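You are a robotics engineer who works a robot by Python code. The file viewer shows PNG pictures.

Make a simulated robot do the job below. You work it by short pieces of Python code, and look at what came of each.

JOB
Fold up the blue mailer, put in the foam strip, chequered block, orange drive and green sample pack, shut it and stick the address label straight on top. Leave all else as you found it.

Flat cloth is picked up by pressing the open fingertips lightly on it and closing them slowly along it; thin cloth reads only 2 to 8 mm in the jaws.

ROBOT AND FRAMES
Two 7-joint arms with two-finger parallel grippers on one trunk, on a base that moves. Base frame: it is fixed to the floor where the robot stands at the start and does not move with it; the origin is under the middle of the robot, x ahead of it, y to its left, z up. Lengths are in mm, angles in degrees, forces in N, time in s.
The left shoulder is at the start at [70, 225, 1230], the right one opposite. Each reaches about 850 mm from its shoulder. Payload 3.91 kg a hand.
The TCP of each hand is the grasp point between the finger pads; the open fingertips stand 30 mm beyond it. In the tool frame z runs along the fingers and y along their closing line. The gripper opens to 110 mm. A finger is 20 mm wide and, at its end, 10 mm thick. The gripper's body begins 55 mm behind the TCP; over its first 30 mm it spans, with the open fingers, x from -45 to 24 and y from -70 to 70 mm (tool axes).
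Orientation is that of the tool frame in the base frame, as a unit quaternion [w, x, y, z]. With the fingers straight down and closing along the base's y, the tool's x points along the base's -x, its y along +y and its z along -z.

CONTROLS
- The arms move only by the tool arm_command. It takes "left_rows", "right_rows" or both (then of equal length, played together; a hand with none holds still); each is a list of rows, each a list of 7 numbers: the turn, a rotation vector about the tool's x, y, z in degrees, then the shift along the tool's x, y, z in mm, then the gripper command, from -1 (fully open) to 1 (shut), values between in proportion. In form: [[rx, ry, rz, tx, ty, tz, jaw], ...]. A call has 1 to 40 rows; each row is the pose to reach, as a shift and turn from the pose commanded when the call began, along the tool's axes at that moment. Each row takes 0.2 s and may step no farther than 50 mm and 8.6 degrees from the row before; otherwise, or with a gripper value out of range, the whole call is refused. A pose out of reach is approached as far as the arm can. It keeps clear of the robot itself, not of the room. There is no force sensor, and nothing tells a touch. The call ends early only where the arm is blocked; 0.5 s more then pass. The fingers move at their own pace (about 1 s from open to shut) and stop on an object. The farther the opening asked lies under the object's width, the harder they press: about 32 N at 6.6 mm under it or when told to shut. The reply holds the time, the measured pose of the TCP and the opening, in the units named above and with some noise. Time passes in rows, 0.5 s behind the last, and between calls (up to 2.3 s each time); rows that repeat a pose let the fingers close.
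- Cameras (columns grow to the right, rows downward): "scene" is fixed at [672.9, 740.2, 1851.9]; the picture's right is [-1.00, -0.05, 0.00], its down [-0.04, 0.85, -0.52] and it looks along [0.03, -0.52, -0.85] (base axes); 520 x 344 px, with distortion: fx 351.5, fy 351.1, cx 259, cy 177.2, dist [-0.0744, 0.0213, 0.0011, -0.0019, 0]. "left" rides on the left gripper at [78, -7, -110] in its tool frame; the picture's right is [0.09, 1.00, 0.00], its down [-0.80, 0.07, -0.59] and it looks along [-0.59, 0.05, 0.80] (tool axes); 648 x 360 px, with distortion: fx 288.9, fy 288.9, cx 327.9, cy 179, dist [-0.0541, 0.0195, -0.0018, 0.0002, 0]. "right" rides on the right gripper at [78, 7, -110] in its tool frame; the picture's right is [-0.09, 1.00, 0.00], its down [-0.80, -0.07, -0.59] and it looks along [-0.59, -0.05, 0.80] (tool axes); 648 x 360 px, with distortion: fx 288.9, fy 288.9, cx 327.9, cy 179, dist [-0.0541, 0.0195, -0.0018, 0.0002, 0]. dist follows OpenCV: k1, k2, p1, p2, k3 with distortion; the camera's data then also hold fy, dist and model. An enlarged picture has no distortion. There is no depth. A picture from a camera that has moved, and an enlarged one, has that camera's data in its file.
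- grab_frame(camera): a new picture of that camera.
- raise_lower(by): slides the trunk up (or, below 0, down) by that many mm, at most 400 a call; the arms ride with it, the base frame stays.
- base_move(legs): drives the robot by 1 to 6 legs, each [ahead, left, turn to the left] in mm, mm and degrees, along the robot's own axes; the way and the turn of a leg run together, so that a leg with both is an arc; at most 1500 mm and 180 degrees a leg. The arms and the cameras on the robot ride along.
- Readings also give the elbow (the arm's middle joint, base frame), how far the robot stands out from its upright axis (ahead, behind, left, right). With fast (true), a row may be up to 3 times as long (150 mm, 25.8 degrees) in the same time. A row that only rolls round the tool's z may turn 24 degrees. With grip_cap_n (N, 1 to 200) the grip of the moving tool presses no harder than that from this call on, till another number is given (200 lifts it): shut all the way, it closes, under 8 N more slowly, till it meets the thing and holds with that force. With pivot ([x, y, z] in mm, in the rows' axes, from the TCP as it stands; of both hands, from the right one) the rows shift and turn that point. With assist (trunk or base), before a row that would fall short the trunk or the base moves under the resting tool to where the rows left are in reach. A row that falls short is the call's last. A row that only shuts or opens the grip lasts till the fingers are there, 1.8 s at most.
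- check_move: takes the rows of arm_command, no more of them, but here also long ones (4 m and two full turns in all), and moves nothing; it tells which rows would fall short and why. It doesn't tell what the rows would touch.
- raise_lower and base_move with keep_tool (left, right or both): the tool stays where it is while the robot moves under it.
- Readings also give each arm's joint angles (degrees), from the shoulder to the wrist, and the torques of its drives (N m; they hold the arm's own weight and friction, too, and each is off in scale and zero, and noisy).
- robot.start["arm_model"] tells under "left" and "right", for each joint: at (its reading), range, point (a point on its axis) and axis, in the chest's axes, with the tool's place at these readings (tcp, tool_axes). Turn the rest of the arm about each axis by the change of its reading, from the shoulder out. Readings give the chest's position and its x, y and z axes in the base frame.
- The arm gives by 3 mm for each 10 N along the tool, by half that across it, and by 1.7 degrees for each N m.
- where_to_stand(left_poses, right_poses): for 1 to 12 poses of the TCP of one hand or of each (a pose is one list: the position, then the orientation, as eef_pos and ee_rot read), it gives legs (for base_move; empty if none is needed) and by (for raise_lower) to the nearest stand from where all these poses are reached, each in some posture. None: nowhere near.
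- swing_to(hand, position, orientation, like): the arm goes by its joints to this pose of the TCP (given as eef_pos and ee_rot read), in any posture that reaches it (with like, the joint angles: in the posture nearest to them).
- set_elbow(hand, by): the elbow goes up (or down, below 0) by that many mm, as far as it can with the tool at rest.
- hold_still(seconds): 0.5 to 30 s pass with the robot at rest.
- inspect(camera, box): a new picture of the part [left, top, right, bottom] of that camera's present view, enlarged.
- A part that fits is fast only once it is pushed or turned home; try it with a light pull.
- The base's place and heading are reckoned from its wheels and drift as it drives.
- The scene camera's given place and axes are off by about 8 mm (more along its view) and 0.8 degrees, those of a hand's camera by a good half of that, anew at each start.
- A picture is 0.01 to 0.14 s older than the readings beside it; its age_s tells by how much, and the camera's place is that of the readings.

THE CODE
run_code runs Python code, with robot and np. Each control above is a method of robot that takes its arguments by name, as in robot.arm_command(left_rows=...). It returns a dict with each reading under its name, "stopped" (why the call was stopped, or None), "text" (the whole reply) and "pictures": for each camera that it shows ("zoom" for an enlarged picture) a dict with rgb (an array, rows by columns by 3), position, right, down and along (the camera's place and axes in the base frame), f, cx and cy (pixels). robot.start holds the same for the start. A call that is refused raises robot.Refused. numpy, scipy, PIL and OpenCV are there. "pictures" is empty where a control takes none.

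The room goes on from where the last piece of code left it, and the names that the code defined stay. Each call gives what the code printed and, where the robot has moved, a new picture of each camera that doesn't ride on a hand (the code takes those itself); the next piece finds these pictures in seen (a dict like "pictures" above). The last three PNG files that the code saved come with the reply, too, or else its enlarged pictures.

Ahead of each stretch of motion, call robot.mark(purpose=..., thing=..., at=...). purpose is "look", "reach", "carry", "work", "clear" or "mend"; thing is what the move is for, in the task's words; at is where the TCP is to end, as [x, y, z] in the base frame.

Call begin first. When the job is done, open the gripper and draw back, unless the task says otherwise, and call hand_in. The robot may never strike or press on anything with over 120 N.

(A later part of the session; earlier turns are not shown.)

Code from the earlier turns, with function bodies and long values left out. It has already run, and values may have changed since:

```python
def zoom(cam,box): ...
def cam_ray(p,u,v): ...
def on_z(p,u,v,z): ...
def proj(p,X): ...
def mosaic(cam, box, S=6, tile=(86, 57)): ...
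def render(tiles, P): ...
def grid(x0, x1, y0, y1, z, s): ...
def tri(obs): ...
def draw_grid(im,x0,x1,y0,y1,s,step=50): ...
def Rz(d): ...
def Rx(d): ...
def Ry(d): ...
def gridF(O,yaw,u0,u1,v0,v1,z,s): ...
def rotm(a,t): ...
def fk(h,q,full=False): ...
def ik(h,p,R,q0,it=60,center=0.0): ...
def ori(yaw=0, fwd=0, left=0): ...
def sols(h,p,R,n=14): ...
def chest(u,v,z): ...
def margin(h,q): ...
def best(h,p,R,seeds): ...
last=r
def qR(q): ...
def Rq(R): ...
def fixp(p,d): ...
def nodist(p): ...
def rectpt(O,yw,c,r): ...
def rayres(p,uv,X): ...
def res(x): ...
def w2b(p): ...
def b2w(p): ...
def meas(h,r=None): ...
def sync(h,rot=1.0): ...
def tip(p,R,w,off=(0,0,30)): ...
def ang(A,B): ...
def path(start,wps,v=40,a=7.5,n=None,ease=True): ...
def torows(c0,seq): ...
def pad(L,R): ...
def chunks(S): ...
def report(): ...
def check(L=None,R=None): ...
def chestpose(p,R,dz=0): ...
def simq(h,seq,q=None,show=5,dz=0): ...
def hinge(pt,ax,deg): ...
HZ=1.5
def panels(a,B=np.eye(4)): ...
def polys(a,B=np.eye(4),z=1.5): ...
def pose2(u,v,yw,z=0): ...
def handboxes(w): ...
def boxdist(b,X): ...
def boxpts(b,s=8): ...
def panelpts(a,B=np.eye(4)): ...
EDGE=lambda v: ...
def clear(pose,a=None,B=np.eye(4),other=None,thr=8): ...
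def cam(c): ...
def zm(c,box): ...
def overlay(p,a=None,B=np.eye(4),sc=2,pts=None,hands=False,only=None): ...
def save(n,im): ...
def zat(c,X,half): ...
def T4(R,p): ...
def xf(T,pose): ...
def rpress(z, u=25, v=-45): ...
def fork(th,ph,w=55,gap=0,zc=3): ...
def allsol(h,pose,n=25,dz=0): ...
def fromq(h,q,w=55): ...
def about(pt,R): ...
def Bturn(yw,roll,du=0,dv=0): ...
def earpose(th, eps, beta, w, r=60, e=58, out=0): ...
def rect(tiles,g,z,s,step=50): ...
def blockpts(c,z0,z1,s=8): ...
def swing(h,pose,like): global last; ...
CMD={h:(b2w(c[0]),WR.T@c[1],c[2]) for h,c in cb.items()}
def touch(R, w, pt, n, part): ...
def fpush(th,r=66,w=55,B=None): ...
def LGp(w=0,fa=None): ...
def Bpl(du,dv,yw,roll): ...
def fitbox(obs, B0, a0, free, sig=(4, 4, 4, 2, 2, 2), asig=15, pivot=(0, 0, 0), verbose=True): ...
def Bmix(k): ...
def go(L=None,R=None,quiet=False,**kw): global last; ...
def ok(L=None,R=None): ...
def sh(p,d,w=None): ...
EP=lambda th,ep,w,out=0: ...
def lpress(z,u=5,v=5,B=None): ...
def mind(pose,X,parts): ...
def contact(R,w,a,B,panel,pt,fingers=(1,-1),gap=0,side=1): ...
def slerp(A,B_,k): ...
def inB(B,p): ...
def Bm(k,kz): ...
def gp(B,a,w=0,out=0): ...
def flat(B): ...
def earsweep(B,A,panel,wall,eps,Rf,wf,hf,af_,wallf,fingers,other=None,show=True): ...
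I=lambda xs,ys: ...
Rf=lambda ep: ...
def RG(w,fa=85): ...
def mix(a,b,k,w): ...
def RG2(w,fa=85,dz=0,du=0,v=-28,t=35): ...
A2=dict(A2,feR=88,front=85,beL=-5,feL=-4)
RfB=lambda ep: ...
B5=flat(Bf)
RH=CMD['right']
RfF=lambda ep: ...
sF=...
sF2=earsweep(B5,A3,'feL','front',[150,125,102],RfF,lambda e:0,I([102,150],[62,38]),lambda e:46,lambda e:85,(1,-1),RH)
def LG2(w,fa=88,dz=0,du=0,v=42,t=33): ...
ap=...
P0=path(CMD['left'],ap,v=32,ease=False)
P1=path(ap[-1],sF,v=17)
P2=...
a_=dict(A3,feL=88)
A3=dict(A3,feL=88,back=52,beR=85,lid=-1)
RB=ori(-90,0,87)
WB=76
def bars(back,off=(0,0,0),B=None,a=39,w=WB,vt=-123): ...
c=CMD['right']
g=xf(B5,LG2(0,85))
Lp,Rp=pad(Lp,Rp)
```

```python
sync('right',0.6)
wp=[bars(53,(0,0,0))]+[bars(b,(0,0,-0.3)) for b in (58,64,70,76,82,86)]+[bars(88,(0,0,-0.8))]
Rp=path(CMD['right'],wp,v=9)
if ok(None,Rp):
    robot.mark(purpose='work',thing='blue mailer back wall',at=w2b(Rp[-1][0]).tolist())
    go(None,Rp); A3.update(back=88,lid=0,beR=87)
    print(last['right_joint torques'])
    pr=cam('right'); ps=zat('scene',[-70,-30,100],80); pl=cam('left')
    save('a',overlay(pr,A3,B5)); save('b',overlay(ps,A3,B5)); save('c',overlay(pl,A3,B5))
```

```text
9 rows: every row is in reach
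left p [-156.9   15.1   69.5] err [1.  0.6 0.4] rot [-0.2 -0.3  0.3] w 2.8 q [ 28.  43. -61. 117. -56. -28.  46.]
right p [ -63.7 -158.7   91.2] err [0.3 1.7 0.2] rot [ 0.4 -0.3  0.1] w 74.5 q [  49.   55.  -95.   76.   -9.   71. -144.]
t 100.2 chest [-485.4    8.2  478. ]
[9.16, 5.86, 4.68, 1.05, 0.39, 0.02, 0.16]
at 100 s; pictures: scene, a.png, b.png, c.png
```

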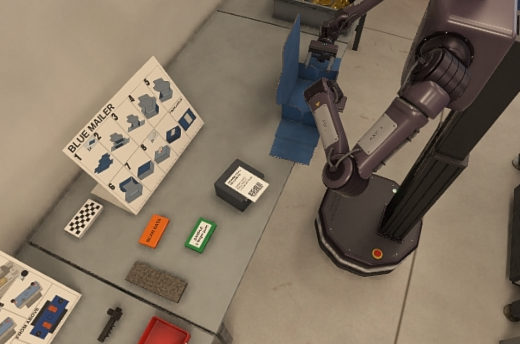

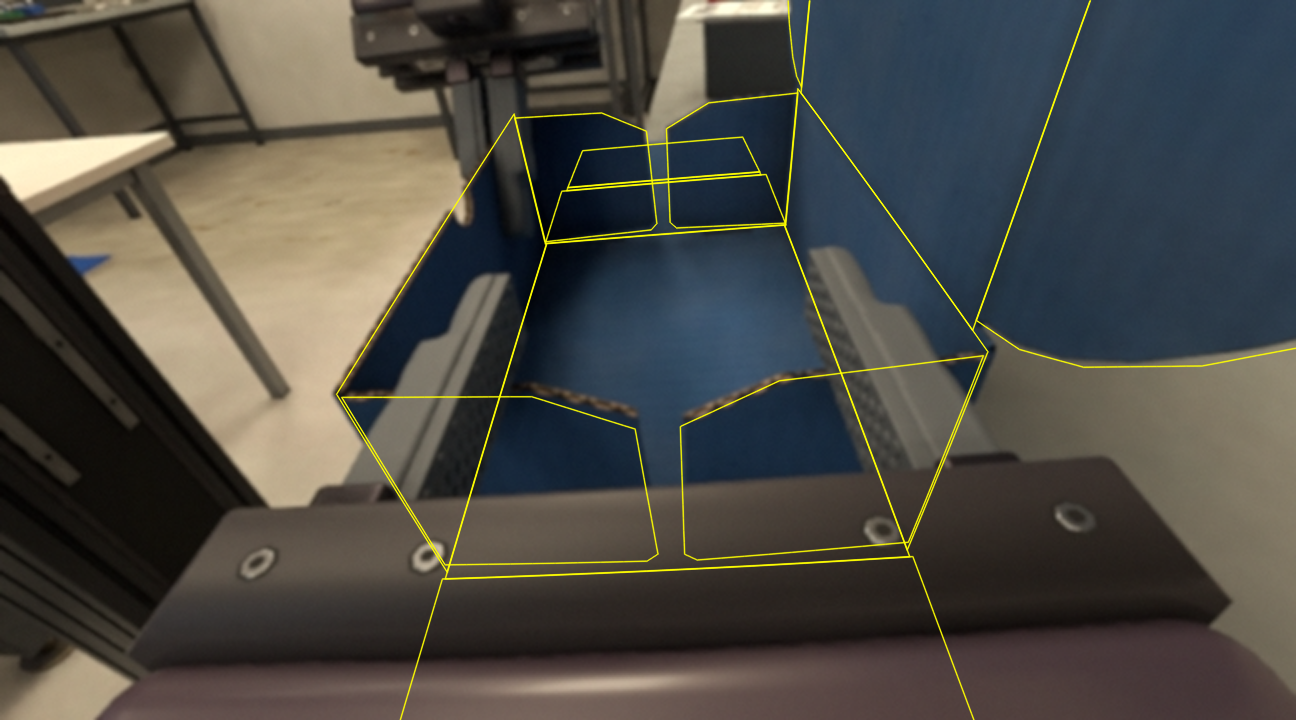

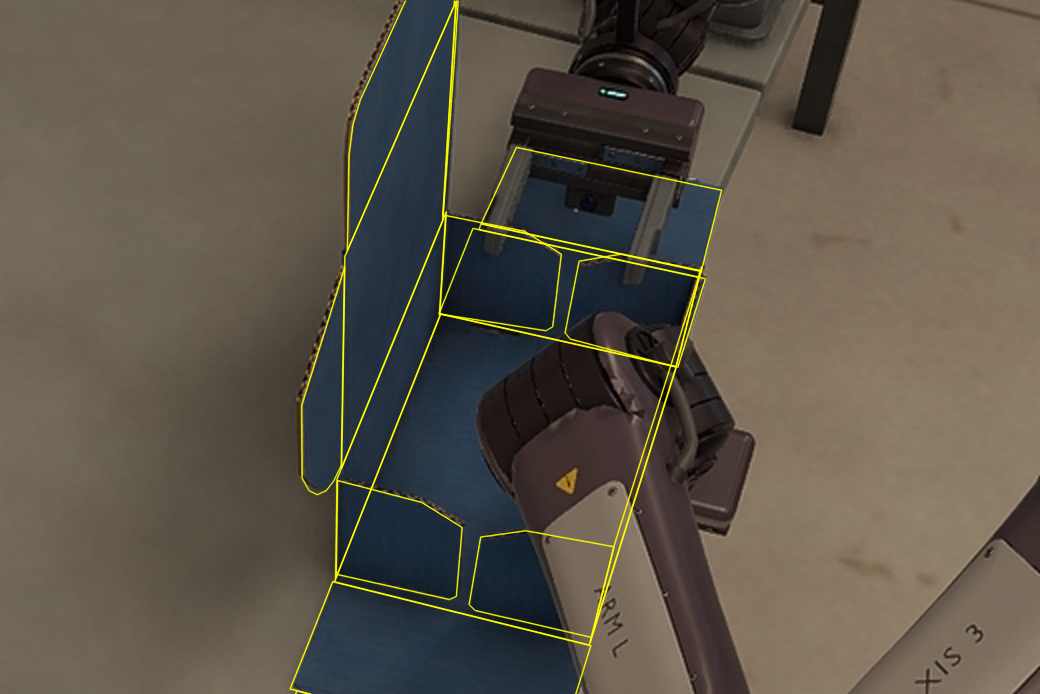

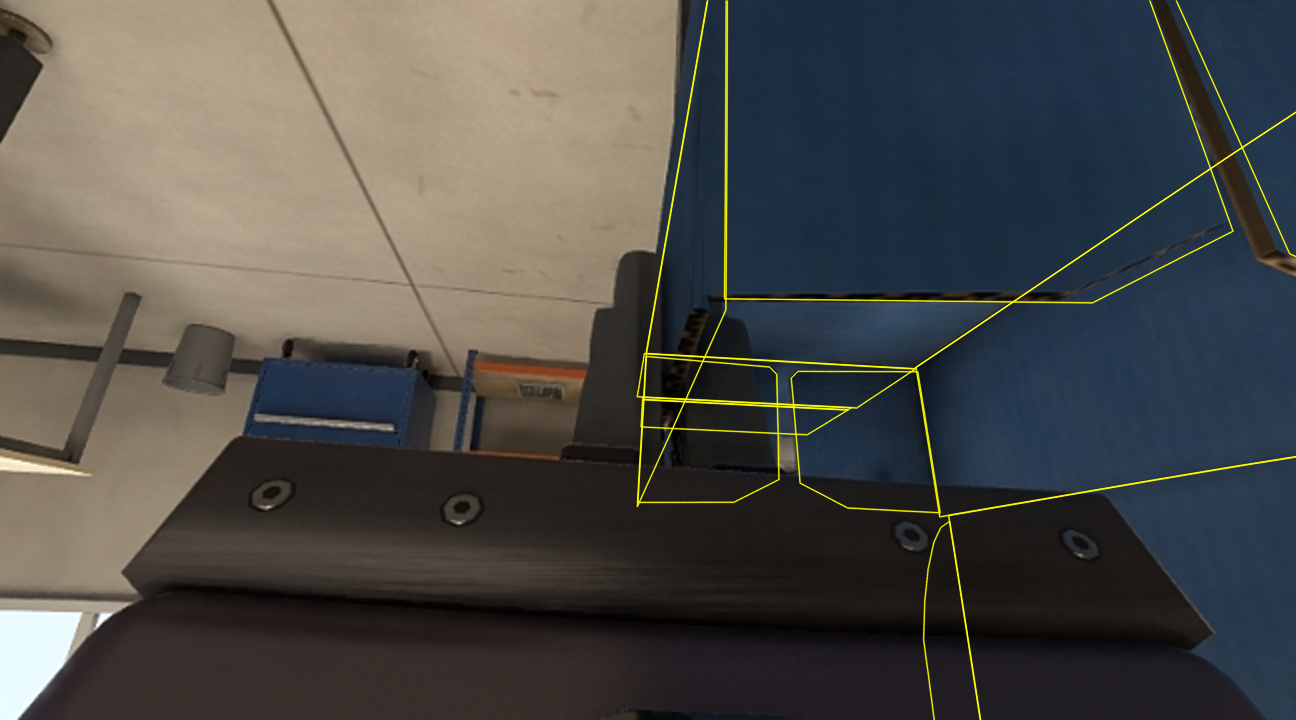

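```python
A4=dict(A3,front=88.5,back=88,feL=90,beL=91,feR=90,beR=89)
def tableclear(pose):
    return {k:v for k,v in clear(pose).items()}
def sidepose(B,A,s,th,psi,al,u,r=62,w=None,yaw=0,fwd=0,gap2=0.0,gap1=0):
    n='L' if s>0 else 'R'; a_=dict(A,**{'out'+n:th,'in'+n:psi-th})
    R=B[:3,:3]@ori(yaw,fwd,-s*al); fu=-1 if (B[:3,:3].T@R)[1,1]*s>0 else 1     # finger nearer to the box's middle
    ps=contact(R,w if w is not None else 60,a_,B,'in'+n,(u,s*(209+r)),fingers=(fu,),gap=gap1)
    if w is None:
        X=np.vstack([panelpts(a_,B)[k+n] for k in('out','st')]); y=R[:,1]*fu; pad_=ps[0]+y*30
        for w in np.arange(110,0,-0.5):
            ps=(pad_-y*w/2,R,float(w))
            if mind(ps,X,['tip%+d'%-fu,'fin%+d'%-fu])<=gap2: break
        else: print('no outer contact')
    return ps,a_
RHb=(*meas('right'),76)
PH1=[(0,0,55,-52,0),(7,13,55,-52,0),(15,28,55,-52,0),(24,45,55,-52,10),(33,63,55,-48,35),(43,83,55,-40,62),(52,102,55,-30,85),(58,120,56,-20,92)]
PH2=[(63,135,57,-12),(72,146,52,-8),(82,158,43,-6),(88,172,32,-5),(90,188,21,-5),(90,205,10,-5),(90,222,2,-5),(90,238,0,-5),(90,252,0,-5),(90,262,0,-5)]
def showside(ps,a_,B,other,n):
    c={k:v for k,v in clear(ps,a_,B,other=other,thr=7).items()}
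    print(round(a_['out'+n]),round(a_['in'+n]),inB(B,ps[0]),ps[2],c)
S1=[];S2=[]
for th,psi,al,u,w in PH1:
    ps,a_=sidepose(B5,A4,1,th,psi,al,u,r=np.interp(psi,[0,45],[58,60]),w=w); S1.append(ps); showside(ps,a_,B5,RHb,'L')
for th,psi,al,u in PH2:
    ps,a_=sidepose(B5,A4,1,th,psi,al,u,r=np.interp(psi,[135,262],[60,64])); S2.append(ps); showside(ps,a_,B5,RHb,'L')
simq('left',S1+S2,show=2);
```

```text
0 0 [-52. 292. -17.] 0 {'fin-1/inL': -0.3, 'aux/table': 1.4}
7 6 [-52. 295.  16.] 0 {'tip-1/inL': 6.4, 'fin-1/inL': -0.1}
15 13 [-52. 290.  52.] 0 {'tip-1/inL': 4.7, 'fin-1/inL': -0.2}
24 21 [-52. 276.  84.] 10 {'tip-1/inL': -0.1, 'fin-1/inL': 2.7}
33 30 [-48. 262.  99.] 35 {'tip-1/inL': -0.3}
43 40 [-40. 239. 109.] 62 {'tip-1/inL': -0.0}
52 50 [-30. 213. 110.] 85 {'tip-1/inL': -0.4}
58 62 [-20. 188. 106.] 92 {'tip-1/inL': -0.3}
63 72 [-12. 160. 112.] 66.0 {'tip+1/outL': -0.5, 'tip+1/stL': 4.3, 'tip-1/inL': -0.2}
72 74 [ -8. 142. 110.] 71.5 {'tip+1/outL': -0.1, 'tip-1/inL': -0.3}
82 76 [ -6. 121. 110.] 71.5 {'tip+1/outL': -0.4, 'tip-1/inL': -0.1}
88 84 [ -5. 107. 105.] 72.0 {'tip+1/feL': 5.0, 'tip+1/beL': 6.3, 'tip+1/outL': -0.4, 'tip-1/inL': -0.4}
90 98 [-5. 98. 99.] 67.5 {'tip+1/feL': 2.2, 'tip+1/beL': 3.7, 'tip+1/outL': -0.3, 'tip-1/inL': -0.1}
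90 115 [-5. 94. 89.] 61.5 {'tip+1/feL': 2.8, 'tip+1/beL': 4.1, 'tip+1/outL': -0.3, 'fin+1/outL': 4.0, 'tip+1/stL': 6.0, 'fin+1/stL': 4.8, 'tip-1/inL': -0.3}
90 132 [-5. 94. 77.] 53.0 {'tip+1/feL': 3.5, 'fin+1/feL': 4.4, 'tip+1/beL': 4.7, 'fin+1/beL': 6.9, 'tip+1/outL': -0.1, 'fin+1/outL': 1.0, 'fin+1/stL': 1.3, 'fin+1/inL': 6.9, 'tip-1/inL': -0.0}
90 148 [ -5. 100.  64.] 40.0 {'tip+1/feL': 3.1, 'fin+1/feL': 3.1, 'tip+1/beL': 4.3, 'fin+1/beL': 4.4, 'tip+1/outL': -0.4, 'fin+1/outL': -0.4, 'fin+1/stL': -0.4, 'fin+1/inL': 5.3, 'tip-1/inL': -0.1}
90 162 [ -5. 105.  56.] 28.5 {'tip+1/feL': 3.2, 'fin+1/feL': 3.2, 'tip+1/beL': 4.5, 'fin+1/beL': 4.6, 'tip+1/outL': -0.3, 'fin+1/outL': -0.3, 'fin+1/stL': -0.3, 'fin+1/inL': 5.7, 'tip-1/inL': -0.2}
90 172 [ -5. 111.  51.] 17.5 {'tip+1/feL': 3.2, 'fin+1/feL': 3.2, 'tip+1/beL': 4.4, 'fin+1/beL': 4.5, 'tip+1/outL': -0.3, 'fin+1/outL': -0.3, 'fin+1/stL': -0.3, 'fin+1/inL': 5.7, 'tip-1/inL': -0.2, 'fin-1/inL': 3.4}
   l 0 [-149.  249.  -17.] [  5.  64. -44.  87. -46.  31.  95.] m 38.0 
   l 2 [-149.  247.   52.] [ -1.  75. -36. 102. -42.  31. 106.] m 42.0 
   l 4 [-143.  220.   99.] [ -3.  79. -31. 111. -40.  29. 115.] m 33.0 
   l 6 [-121.  172.  110.] [  5.  69. -31. 112. -48.  20. 117.] m 32.0 
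   l 8 [-99. 121. 112.] [ 12.  59. -35. 109. -52.  14. 118.] m 32.0 
   l 10 [-90.  82. 110.] [ 25.  51. -44. 111. -61.  -5. 128.] m 23.0 
   l 12 [-88.  59.  99.] [ 54.  42. -73. 109. -71. -18. 151.] m 13.0 
   l 14 [-87.  56.  77.] [ 76.  26. -98. 100. -76. -15. 169.] m 3.0 
   l 16 [-88.  67.  56.] [ 73.  25. -99.  98. -76. -17. 167.] m 5.0 
   l 17 [-89.  72.  51.] [ 72.  26. -99.  98. -75. -18. 166.] m 6.0
at 100 s; pictures: none, as the robot has not moved
```

```python
sync('left',0.5)
s0,a_=sidepose(B5,A4,1,0,0,50,-54,r=66,w=0,gap1=5); showside(s0,a_,B5,RHb,'L')
c=CMD['left']
wps=[xf(B5,LG2(30,89,dz=50,v=62,t=35)),xf(B5,(np.array([-88,175,140.]),ori(-62,0,-40),15)),xf(B5,(np.array([-80,285,95.]),ori(-28,0,-46),0)),xf(B5,(np.array([-60,338,32.]),ori(-4,0,-50),0)),(s0[0]-s0[1][:,2]*34+B5[:3,:3]@[0,4,-4],s0[1],0),s0]
Lp=[c,c,sh(c,[0,0,0],20),sh(c,[0,0,0],30)]+path(sh(c,[0,0,0],30),wps,v=32)
for p_ in Lp[3:]: print(inB(B5,p_[0]),round(p_[2]),clear(p_,A4,B5,other=RHb))
Rp=[bars(88,(0,0,-2)),bars(88,(0,0,-3.2))]
if ok(Lp,Rp):
    robot.mark(purpose='reach',thing='blue mailer left side',at=w2b(s0[0]).tolist())
    go(Lp,Rp); print(last['right_joint torques'])
    pr=cam('right'); ps=zat('scene',[-70,30,60],90); pl=cam('left')
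    save('a',overlay(pr,A4,B5)); save('b',overlay(ps,A4,B5)); save('c',overlay(pl,A4,B5))
```

```text
0 0 [-54. 299. -19.] 0 {'fin-1/inL': 4.7, 'aux/table': 5.6}
[-77.  59.  70.] 30 {}
[-77.  63.  86.] 30 {}
[-78.  75. 115.] 30 {}
[-80.  95. 126.] 27 {}
[-84. 119. 133.] 23 {}
[-87. 146. 138.] 19 {}
[-88. 172. 140.] 16 {}
[-86. 196. 138.] 12 {}
[-85. 220. 130.] 9 {}
[-83. 245. 119.] 6 {}
[-81. 268. 106.] 3 {}
[-80. 288.  93.] 0 {}
[-75. 309.  78.] 0 {}
[-68. 328.  58.] 0 {}
[-61. 338.  36.] 0 {}
[-55. 333.   7.] 0 {}
[-53. 312. -14.] 0 {}
[-54. 299. -19.] 0 {'fin-1/inL': 4.7, 'aux/table': 5.6}
21 rows: every row is in reach
left p [-152.6  256.3  -19.8] err [-1.4  0.1 -0.8] rot [ 0.1 -0.3 -0.2] w 0.0 q [ 10.  68. -54.  91. -39.  27. 100.]
right p [ -63.7 -158.7   91.3] err [0.3 1.7 2.7] rot [ 0.5 -0.4  0.4] w 74.5 q [  49.   55.  -94.   76.   -9.   71. -144.]
t 105.3 chest [-488.    10.3  478.1]
[7.52, 6.0, 2.94, -0.81, 0.03, -1.01, 0.11]
at 105 s; pictures: scene, a.png, b.png, c.png
```

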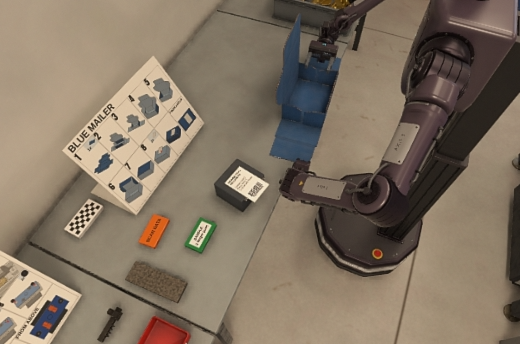

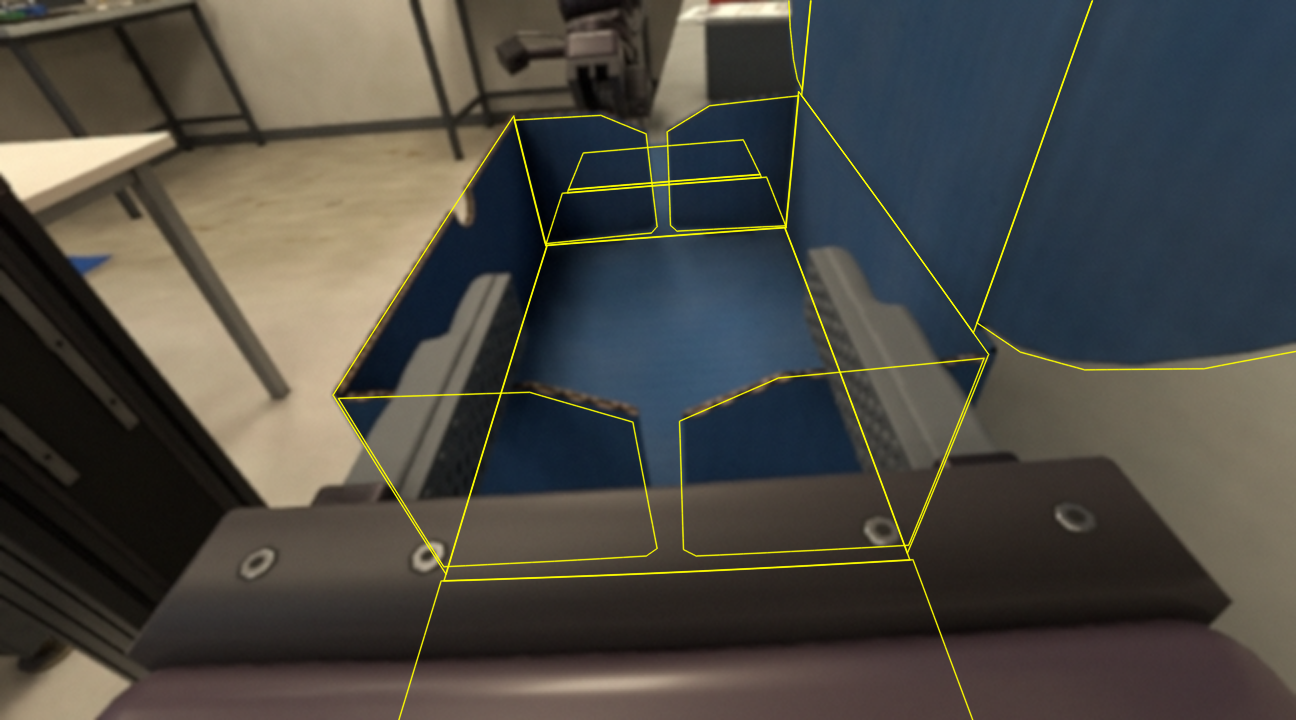

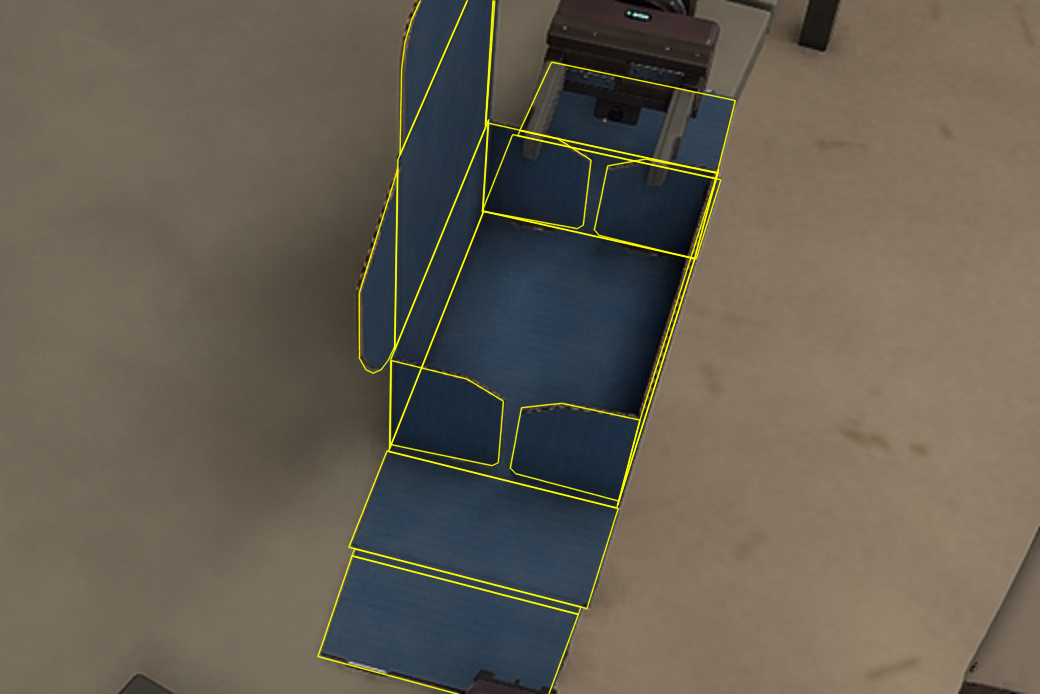

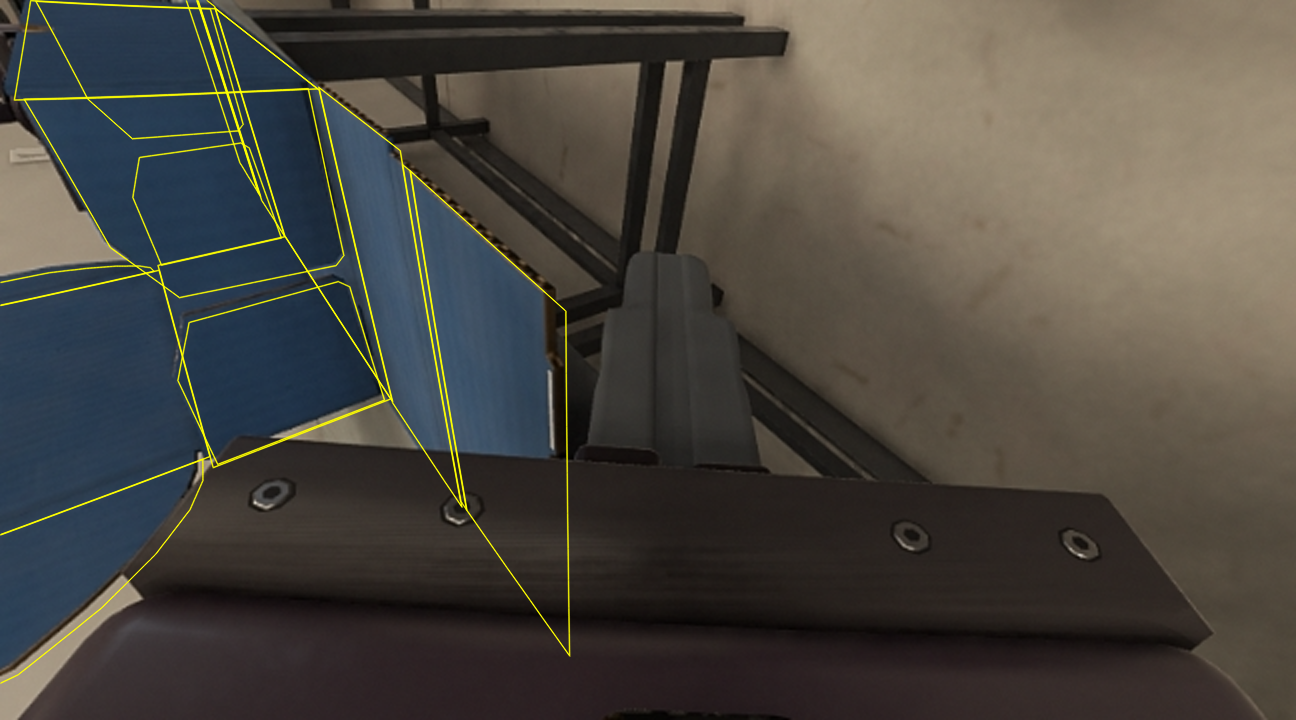

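```python
sync('left',0.5); B5=pose2(-76.8,-39,4.2)
PH1=[(0,0,50,-53,0,64),(7,13,50,-53,0,64),(15,28,51,-52,0,62),(24,45,53,-50,10,60),(33,63,55,-45,35,59),(43,83,55,-37,58,59),(52,102,56,-27,72,59),(58,120,57,-18,74,59)]
S1=[]
for th,psi,al,u,w,r in PH1:
    ps,a_=sidepose(B5,A4,1,th,psi,al,u,r=r,w=w,fwd=np.interp(psi,[30,120],[0,6])); S1.append(ps); showside(ps,a_,B5,RHb,'L')
Lp=path(CMD['left'],S1,v=17)
if ok(Lp,None):
    robot.mark(purpose='work',thing='blue mailer left side',at=w2b(S1[-1][0]).tolist())
    go(Lp,[bars(88,(0,0,-4.7),B=pose2(-75.7,-38,4.2))])
    pr=cam('right'); ps=zat('scene',[-70,30,60],90); pl=cam('left')
    save('a',overlay(pr,a_,B5)); save('b',overlay(ps,a_,B5)); save('c',overlay(pl,a_,B5))
```

```text
0 0 [-53. 297. -14.] 0 {'fin-1/inL': -0.0}
7 6 [-53. 299.  20.] 0 {'tip-1/inL': 4.9, 'fin-1/inL': -0.2}
15 13 [-52. 289.  59.] 0 {'tip-1/inL': -0.4, 'fin-1/inL': 1.6}
24 21 [-50. 275.  85.] 10 {'tip-1/inL': -0.1, 'fin-1/inL': 2.2}
33 30 [-46. 261.  99.] 35 {'tip-1/inL': -0.3}
43 40 [-39. 239. 110.] 58 {'tip-1/inL': -0.3}
52 50 [-29. 210. 114.] 72 {'tip-1/inL': -0.4}
58 62 [-21. 184. 112.] 74 {'tip-1/inL': -0.2}
14 rows: every row is in reach
left p [-110.3  140.1  113.7] err [ 0.7 -2.5  1.5] rot [0.  0.1 0. ] w 73.9 q [ 11.  70. -44. 116. -34.  15. 122.]
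right p [ -63.4 -158.3   91.1] err [0.5 2.2 4. ] rot [ 0.6 -0.6  0.6] w 74.4 q [  49.   55.  -95.   75.   -9.   71. -144.]
t 109.7 chest [-488.5   10.4  478.1]
at 110 s; pictures: scene, a.png, b.png, c.png
```

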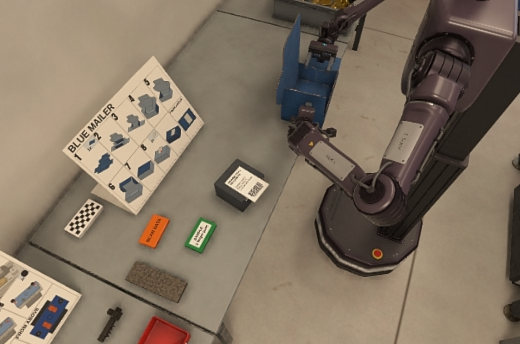

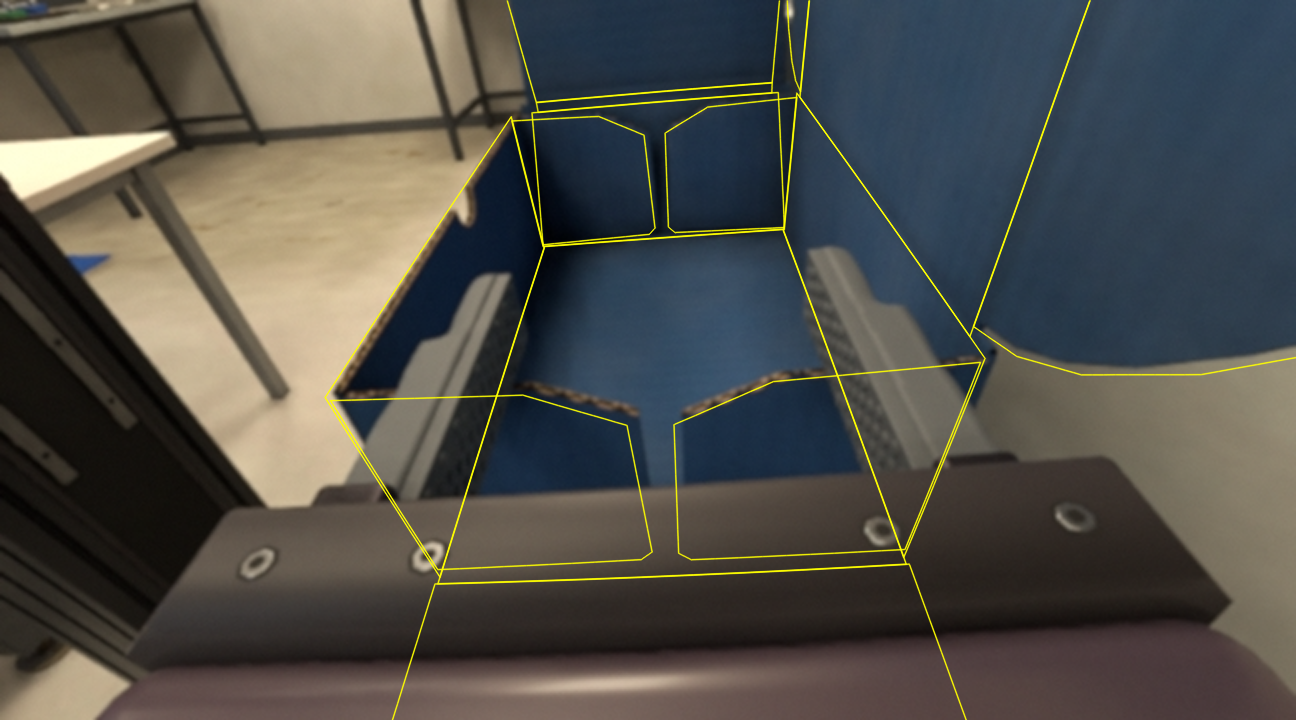

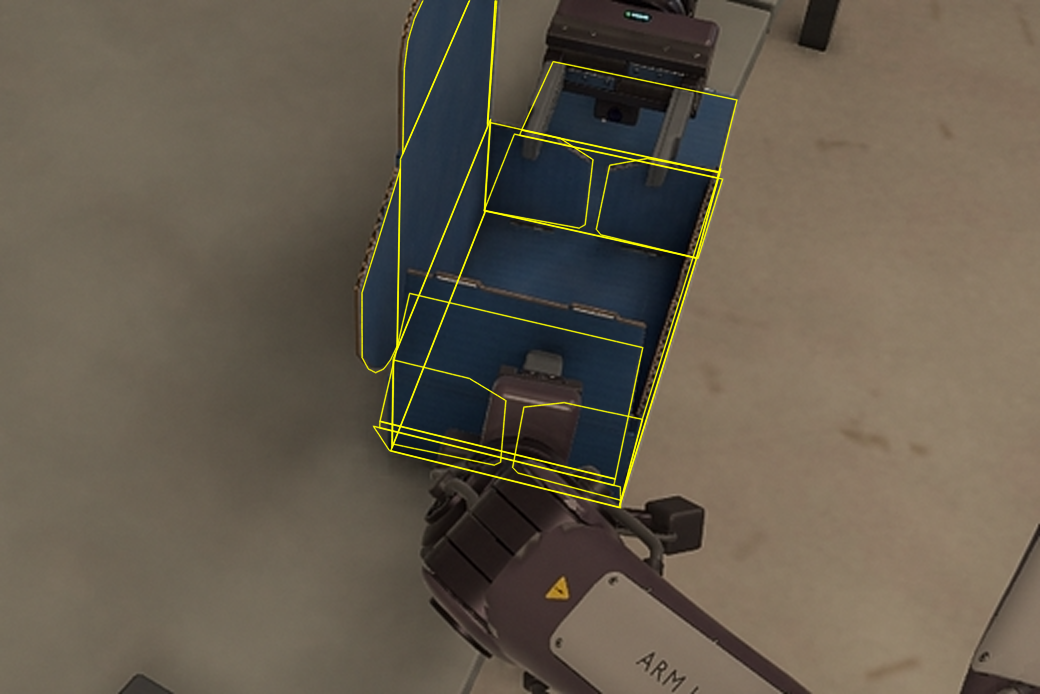

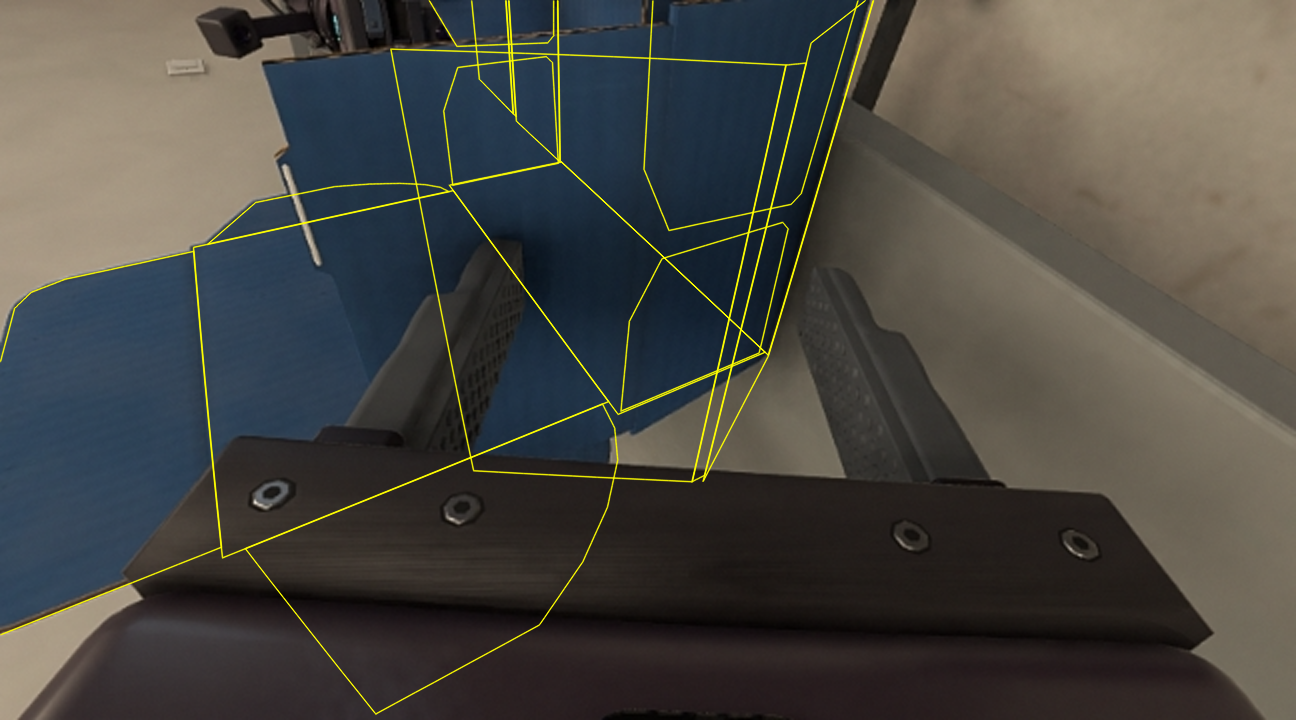

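```python
obs=[(pl,(264,63),'inL',(-70.7,289,0)),(pl,(672,4),'outL',(-78,202,0)),(pl,(631,432),'outL',(77.7,202,0)),(ps,(646,325),'inL',(-70.7,289,1.5)),(ps,(407,270),'inL',(70.4,289,1.5)),(pr,(337,396),'front',(-160,-115.6,1.5)),(pr,(992,352),'back',(160,-115.6,1.5))]
Bf,af=fitbox(obs,pose2(-75.7,-38,4.2),dict(A4,outL=75,inL=20),['outL','inL','front','back'],sig=(1.5,1.5,0.3,0.2,0.2,0.5),asig=10)
save('a',overlay(pl,af,Bf)); print(last['left_joint torques'])
```

```text
dx [-0.2  0.   0.1  0.1 -0.   0.3] {'outL': 84.8, 'inL': 5.3, 'front': 89.3, 'back': 87.4} res [1.1 0.2 0.5 0.5 0.9 0.3 0.4]
B [-75.9 -38.    0.1] [ 4.5 -0.   0.1]
[8.33, 7.99, 5.24, 3.68, 0.88, 0.5, -0.04]
at 110 s; pictures: a.png
```

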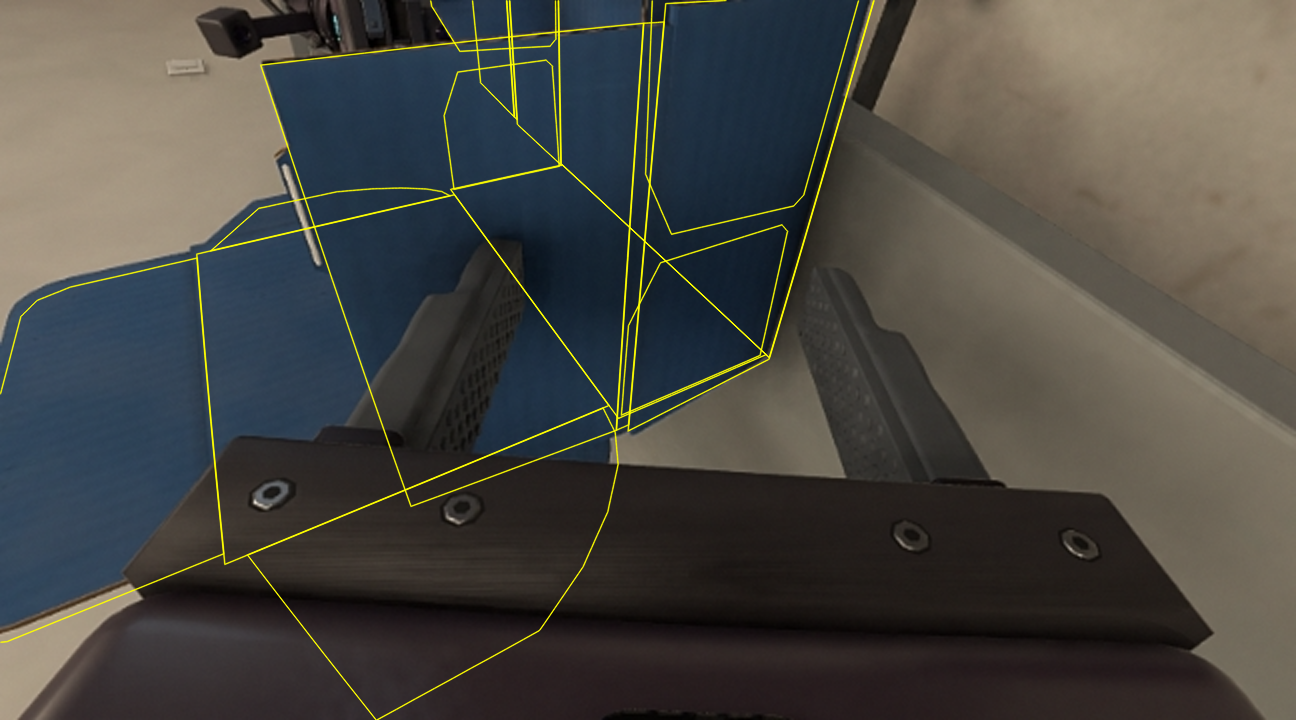

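```python
sync('left',0.3); B5=pose2(-75.9,-38,4.4)
PH=[(84,89,58,-14,78,52),(85,90,60,-10,84,66),(90,100,62,-8,88,67),(90,115,64,-6,86,67),(90,130,62,-5,80,66),(90,145,54,-5,None,66),(90,160,43,-5,None,66)]
S2=[]
for th,psi,al,u,w,r in PH:
    ps_,a_=sidepose(B5,A4,1,th,psi,al,u,r=r,w=w,fwd=np.interp(psi,[90,200],[6,15]),gap2=0.5); S2.append(ps_); showside(ps_,a_,B5,RHb,'L')
Lp=path(CMD['left'],S2,v=14,a=5)
if ok(Lp,None):
    robot.mark(purpose='work',thing='blue mailer left side',at=w2b(S2[-1][0]).tolist())
    go(Lp); print(last['left_joint torques'])
    pr=cam('right'); ps=zat('scene',[-70,30,60],90); pl=cam('left')
    save('a',overlay(pr,a_,B5)); save('b',overlay(ps,a_,B5)); save('c',overlay(pl,a_,B5))
```

```text
84 5 [-17. 182. 120.] 78 {'tip-1/inL': -0.1}
85 5 [-13. 179. 130.] 84 {'tip-1/inL': -0.0}
90 10 [-11. 159. 128.] 88 {'tip-1/inL': -0.5}
90 25 [-10. 139. 123.] 86 {'tip-1/inL': -0.2}
90 40 [ -9. 123. 119.] 80 {'tip+1/feL': -1.5, 'tip+1/beL': 2.5, 'tip+1/outL': -3.3, 'tip-1/inL': -0.4}
90 55 [-10. 118. 108.] 94.5 {'tip+1/feL': 4.0, 'tip+1/outL': 0.2, 'tip-1/inL': -0.4}
90 70 [-10. 109. 107.] 86.0 {'tip+1/feL': 2.2, 'tip+1/beL': 6.1, 'tip+1/outL': 0.0, 'tip-1/inL': -0.4}
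11 rows: every row is in reach
left p [-92.6  70.4 107.6] err [2.1 0.9 0.9] rot [ 0.2 -0.   0. ] w 86.0 q [ 22.  56. -50. 120. -42. -16. 128.]
right p [ -63.4 -158.6   91.1] err [0.6 1.8 4. ] rot [ 0.6 -0.5  0.4] w 74.4 q [  49.   54.  -95.   75.   -9.   71. -144.]
t 112.3 chest [-487.7    8.9  477.3]
[9.13, 4.02, 4.8, 4.94, 0.94, 0.49, -0.03]
at 112 s; pictures: scene, a.png, b.png, c.png
```

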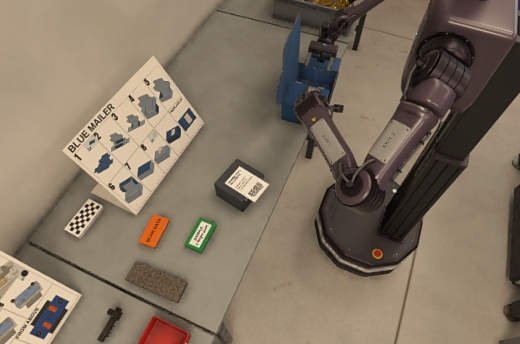

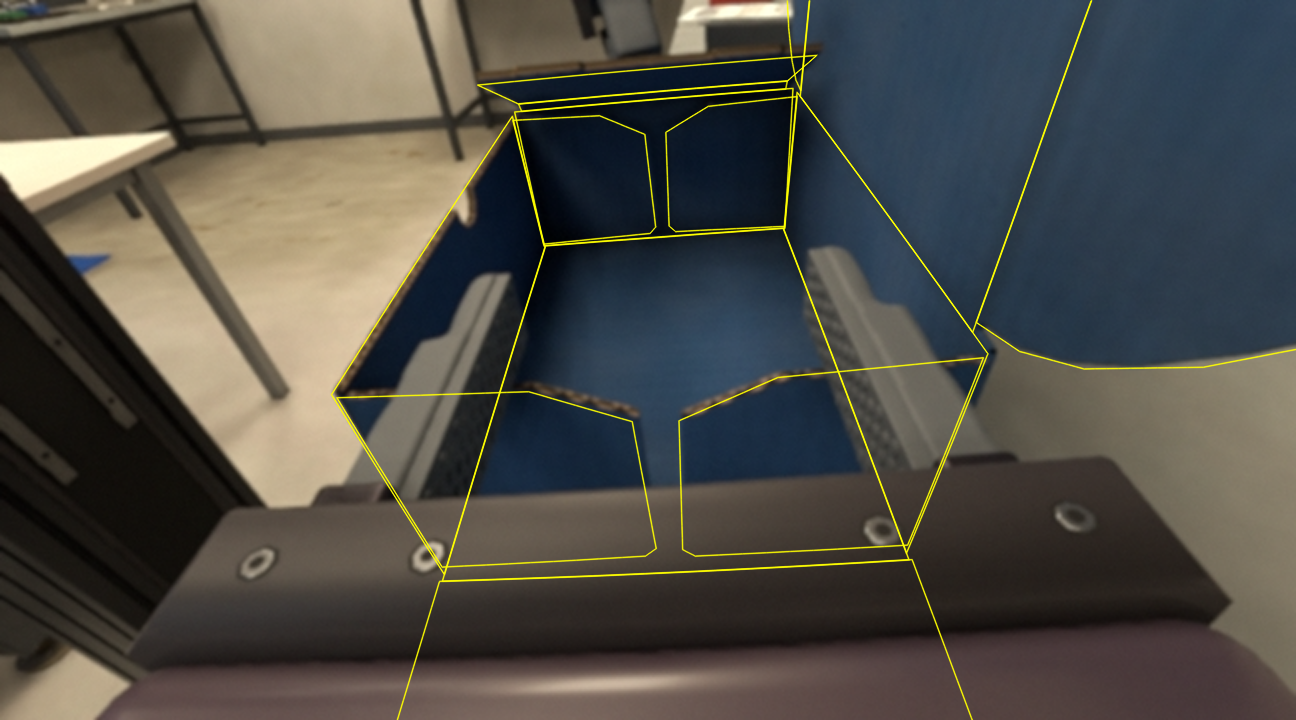

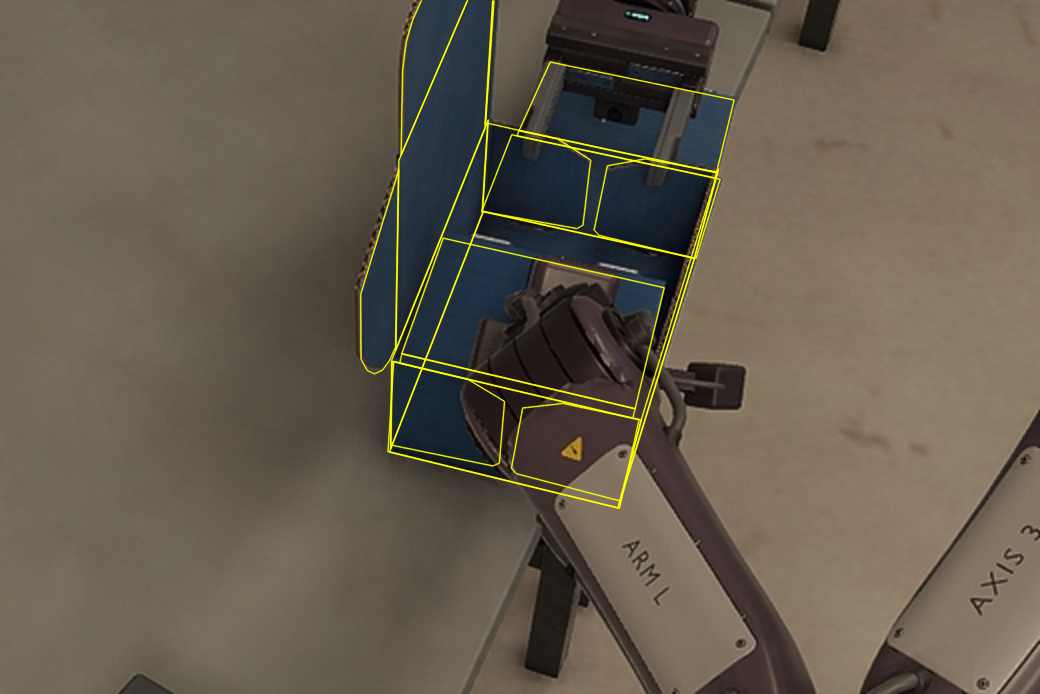

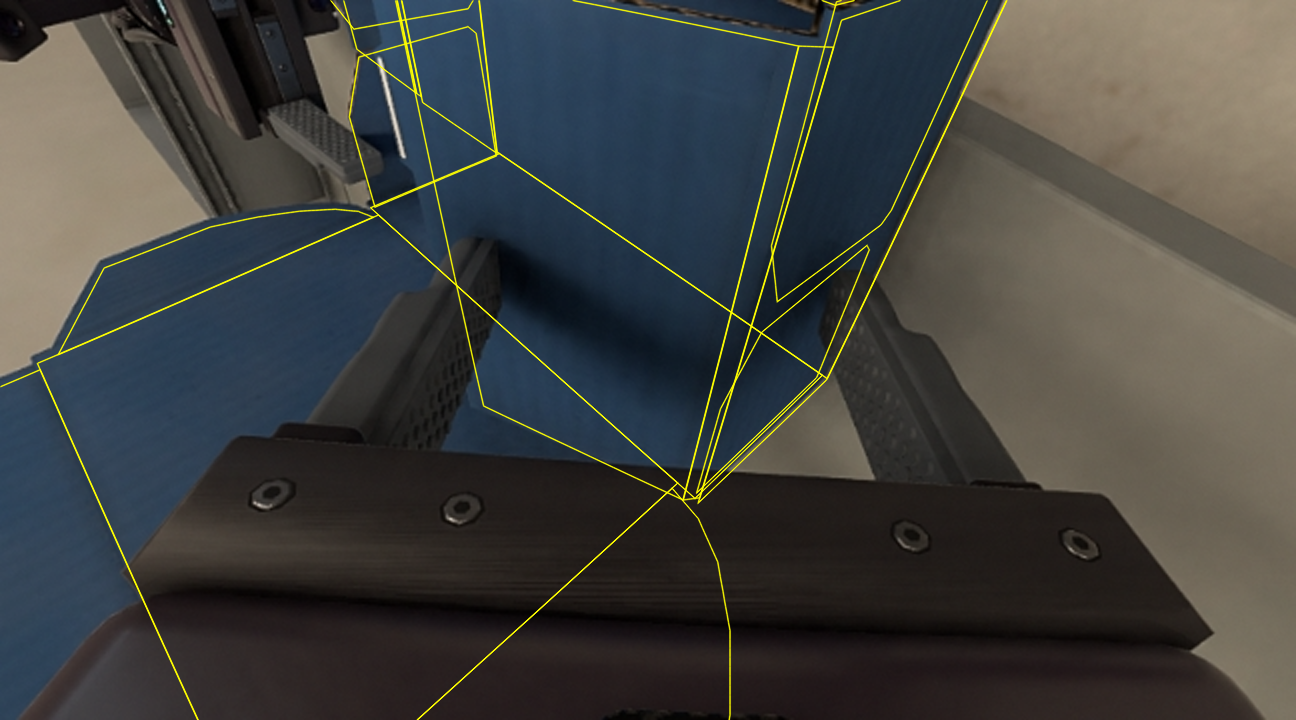

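```python
z=zm('left',[350,0,458,60]); save('a',overlay(z)); z2=zm('right',[220,20,420,130]); save('b',np.clip(overlay(z2).astype(float)*2.2,0,255).astype(np.uint8))
z3=zm('left',[280,120,460,240]); save('c',np.clip(overlay(z3).astype(float)*1.8,0,255).astype(np.uint8))
```

```text
at 112 s; pictures: a.png, b.png, c.png
```

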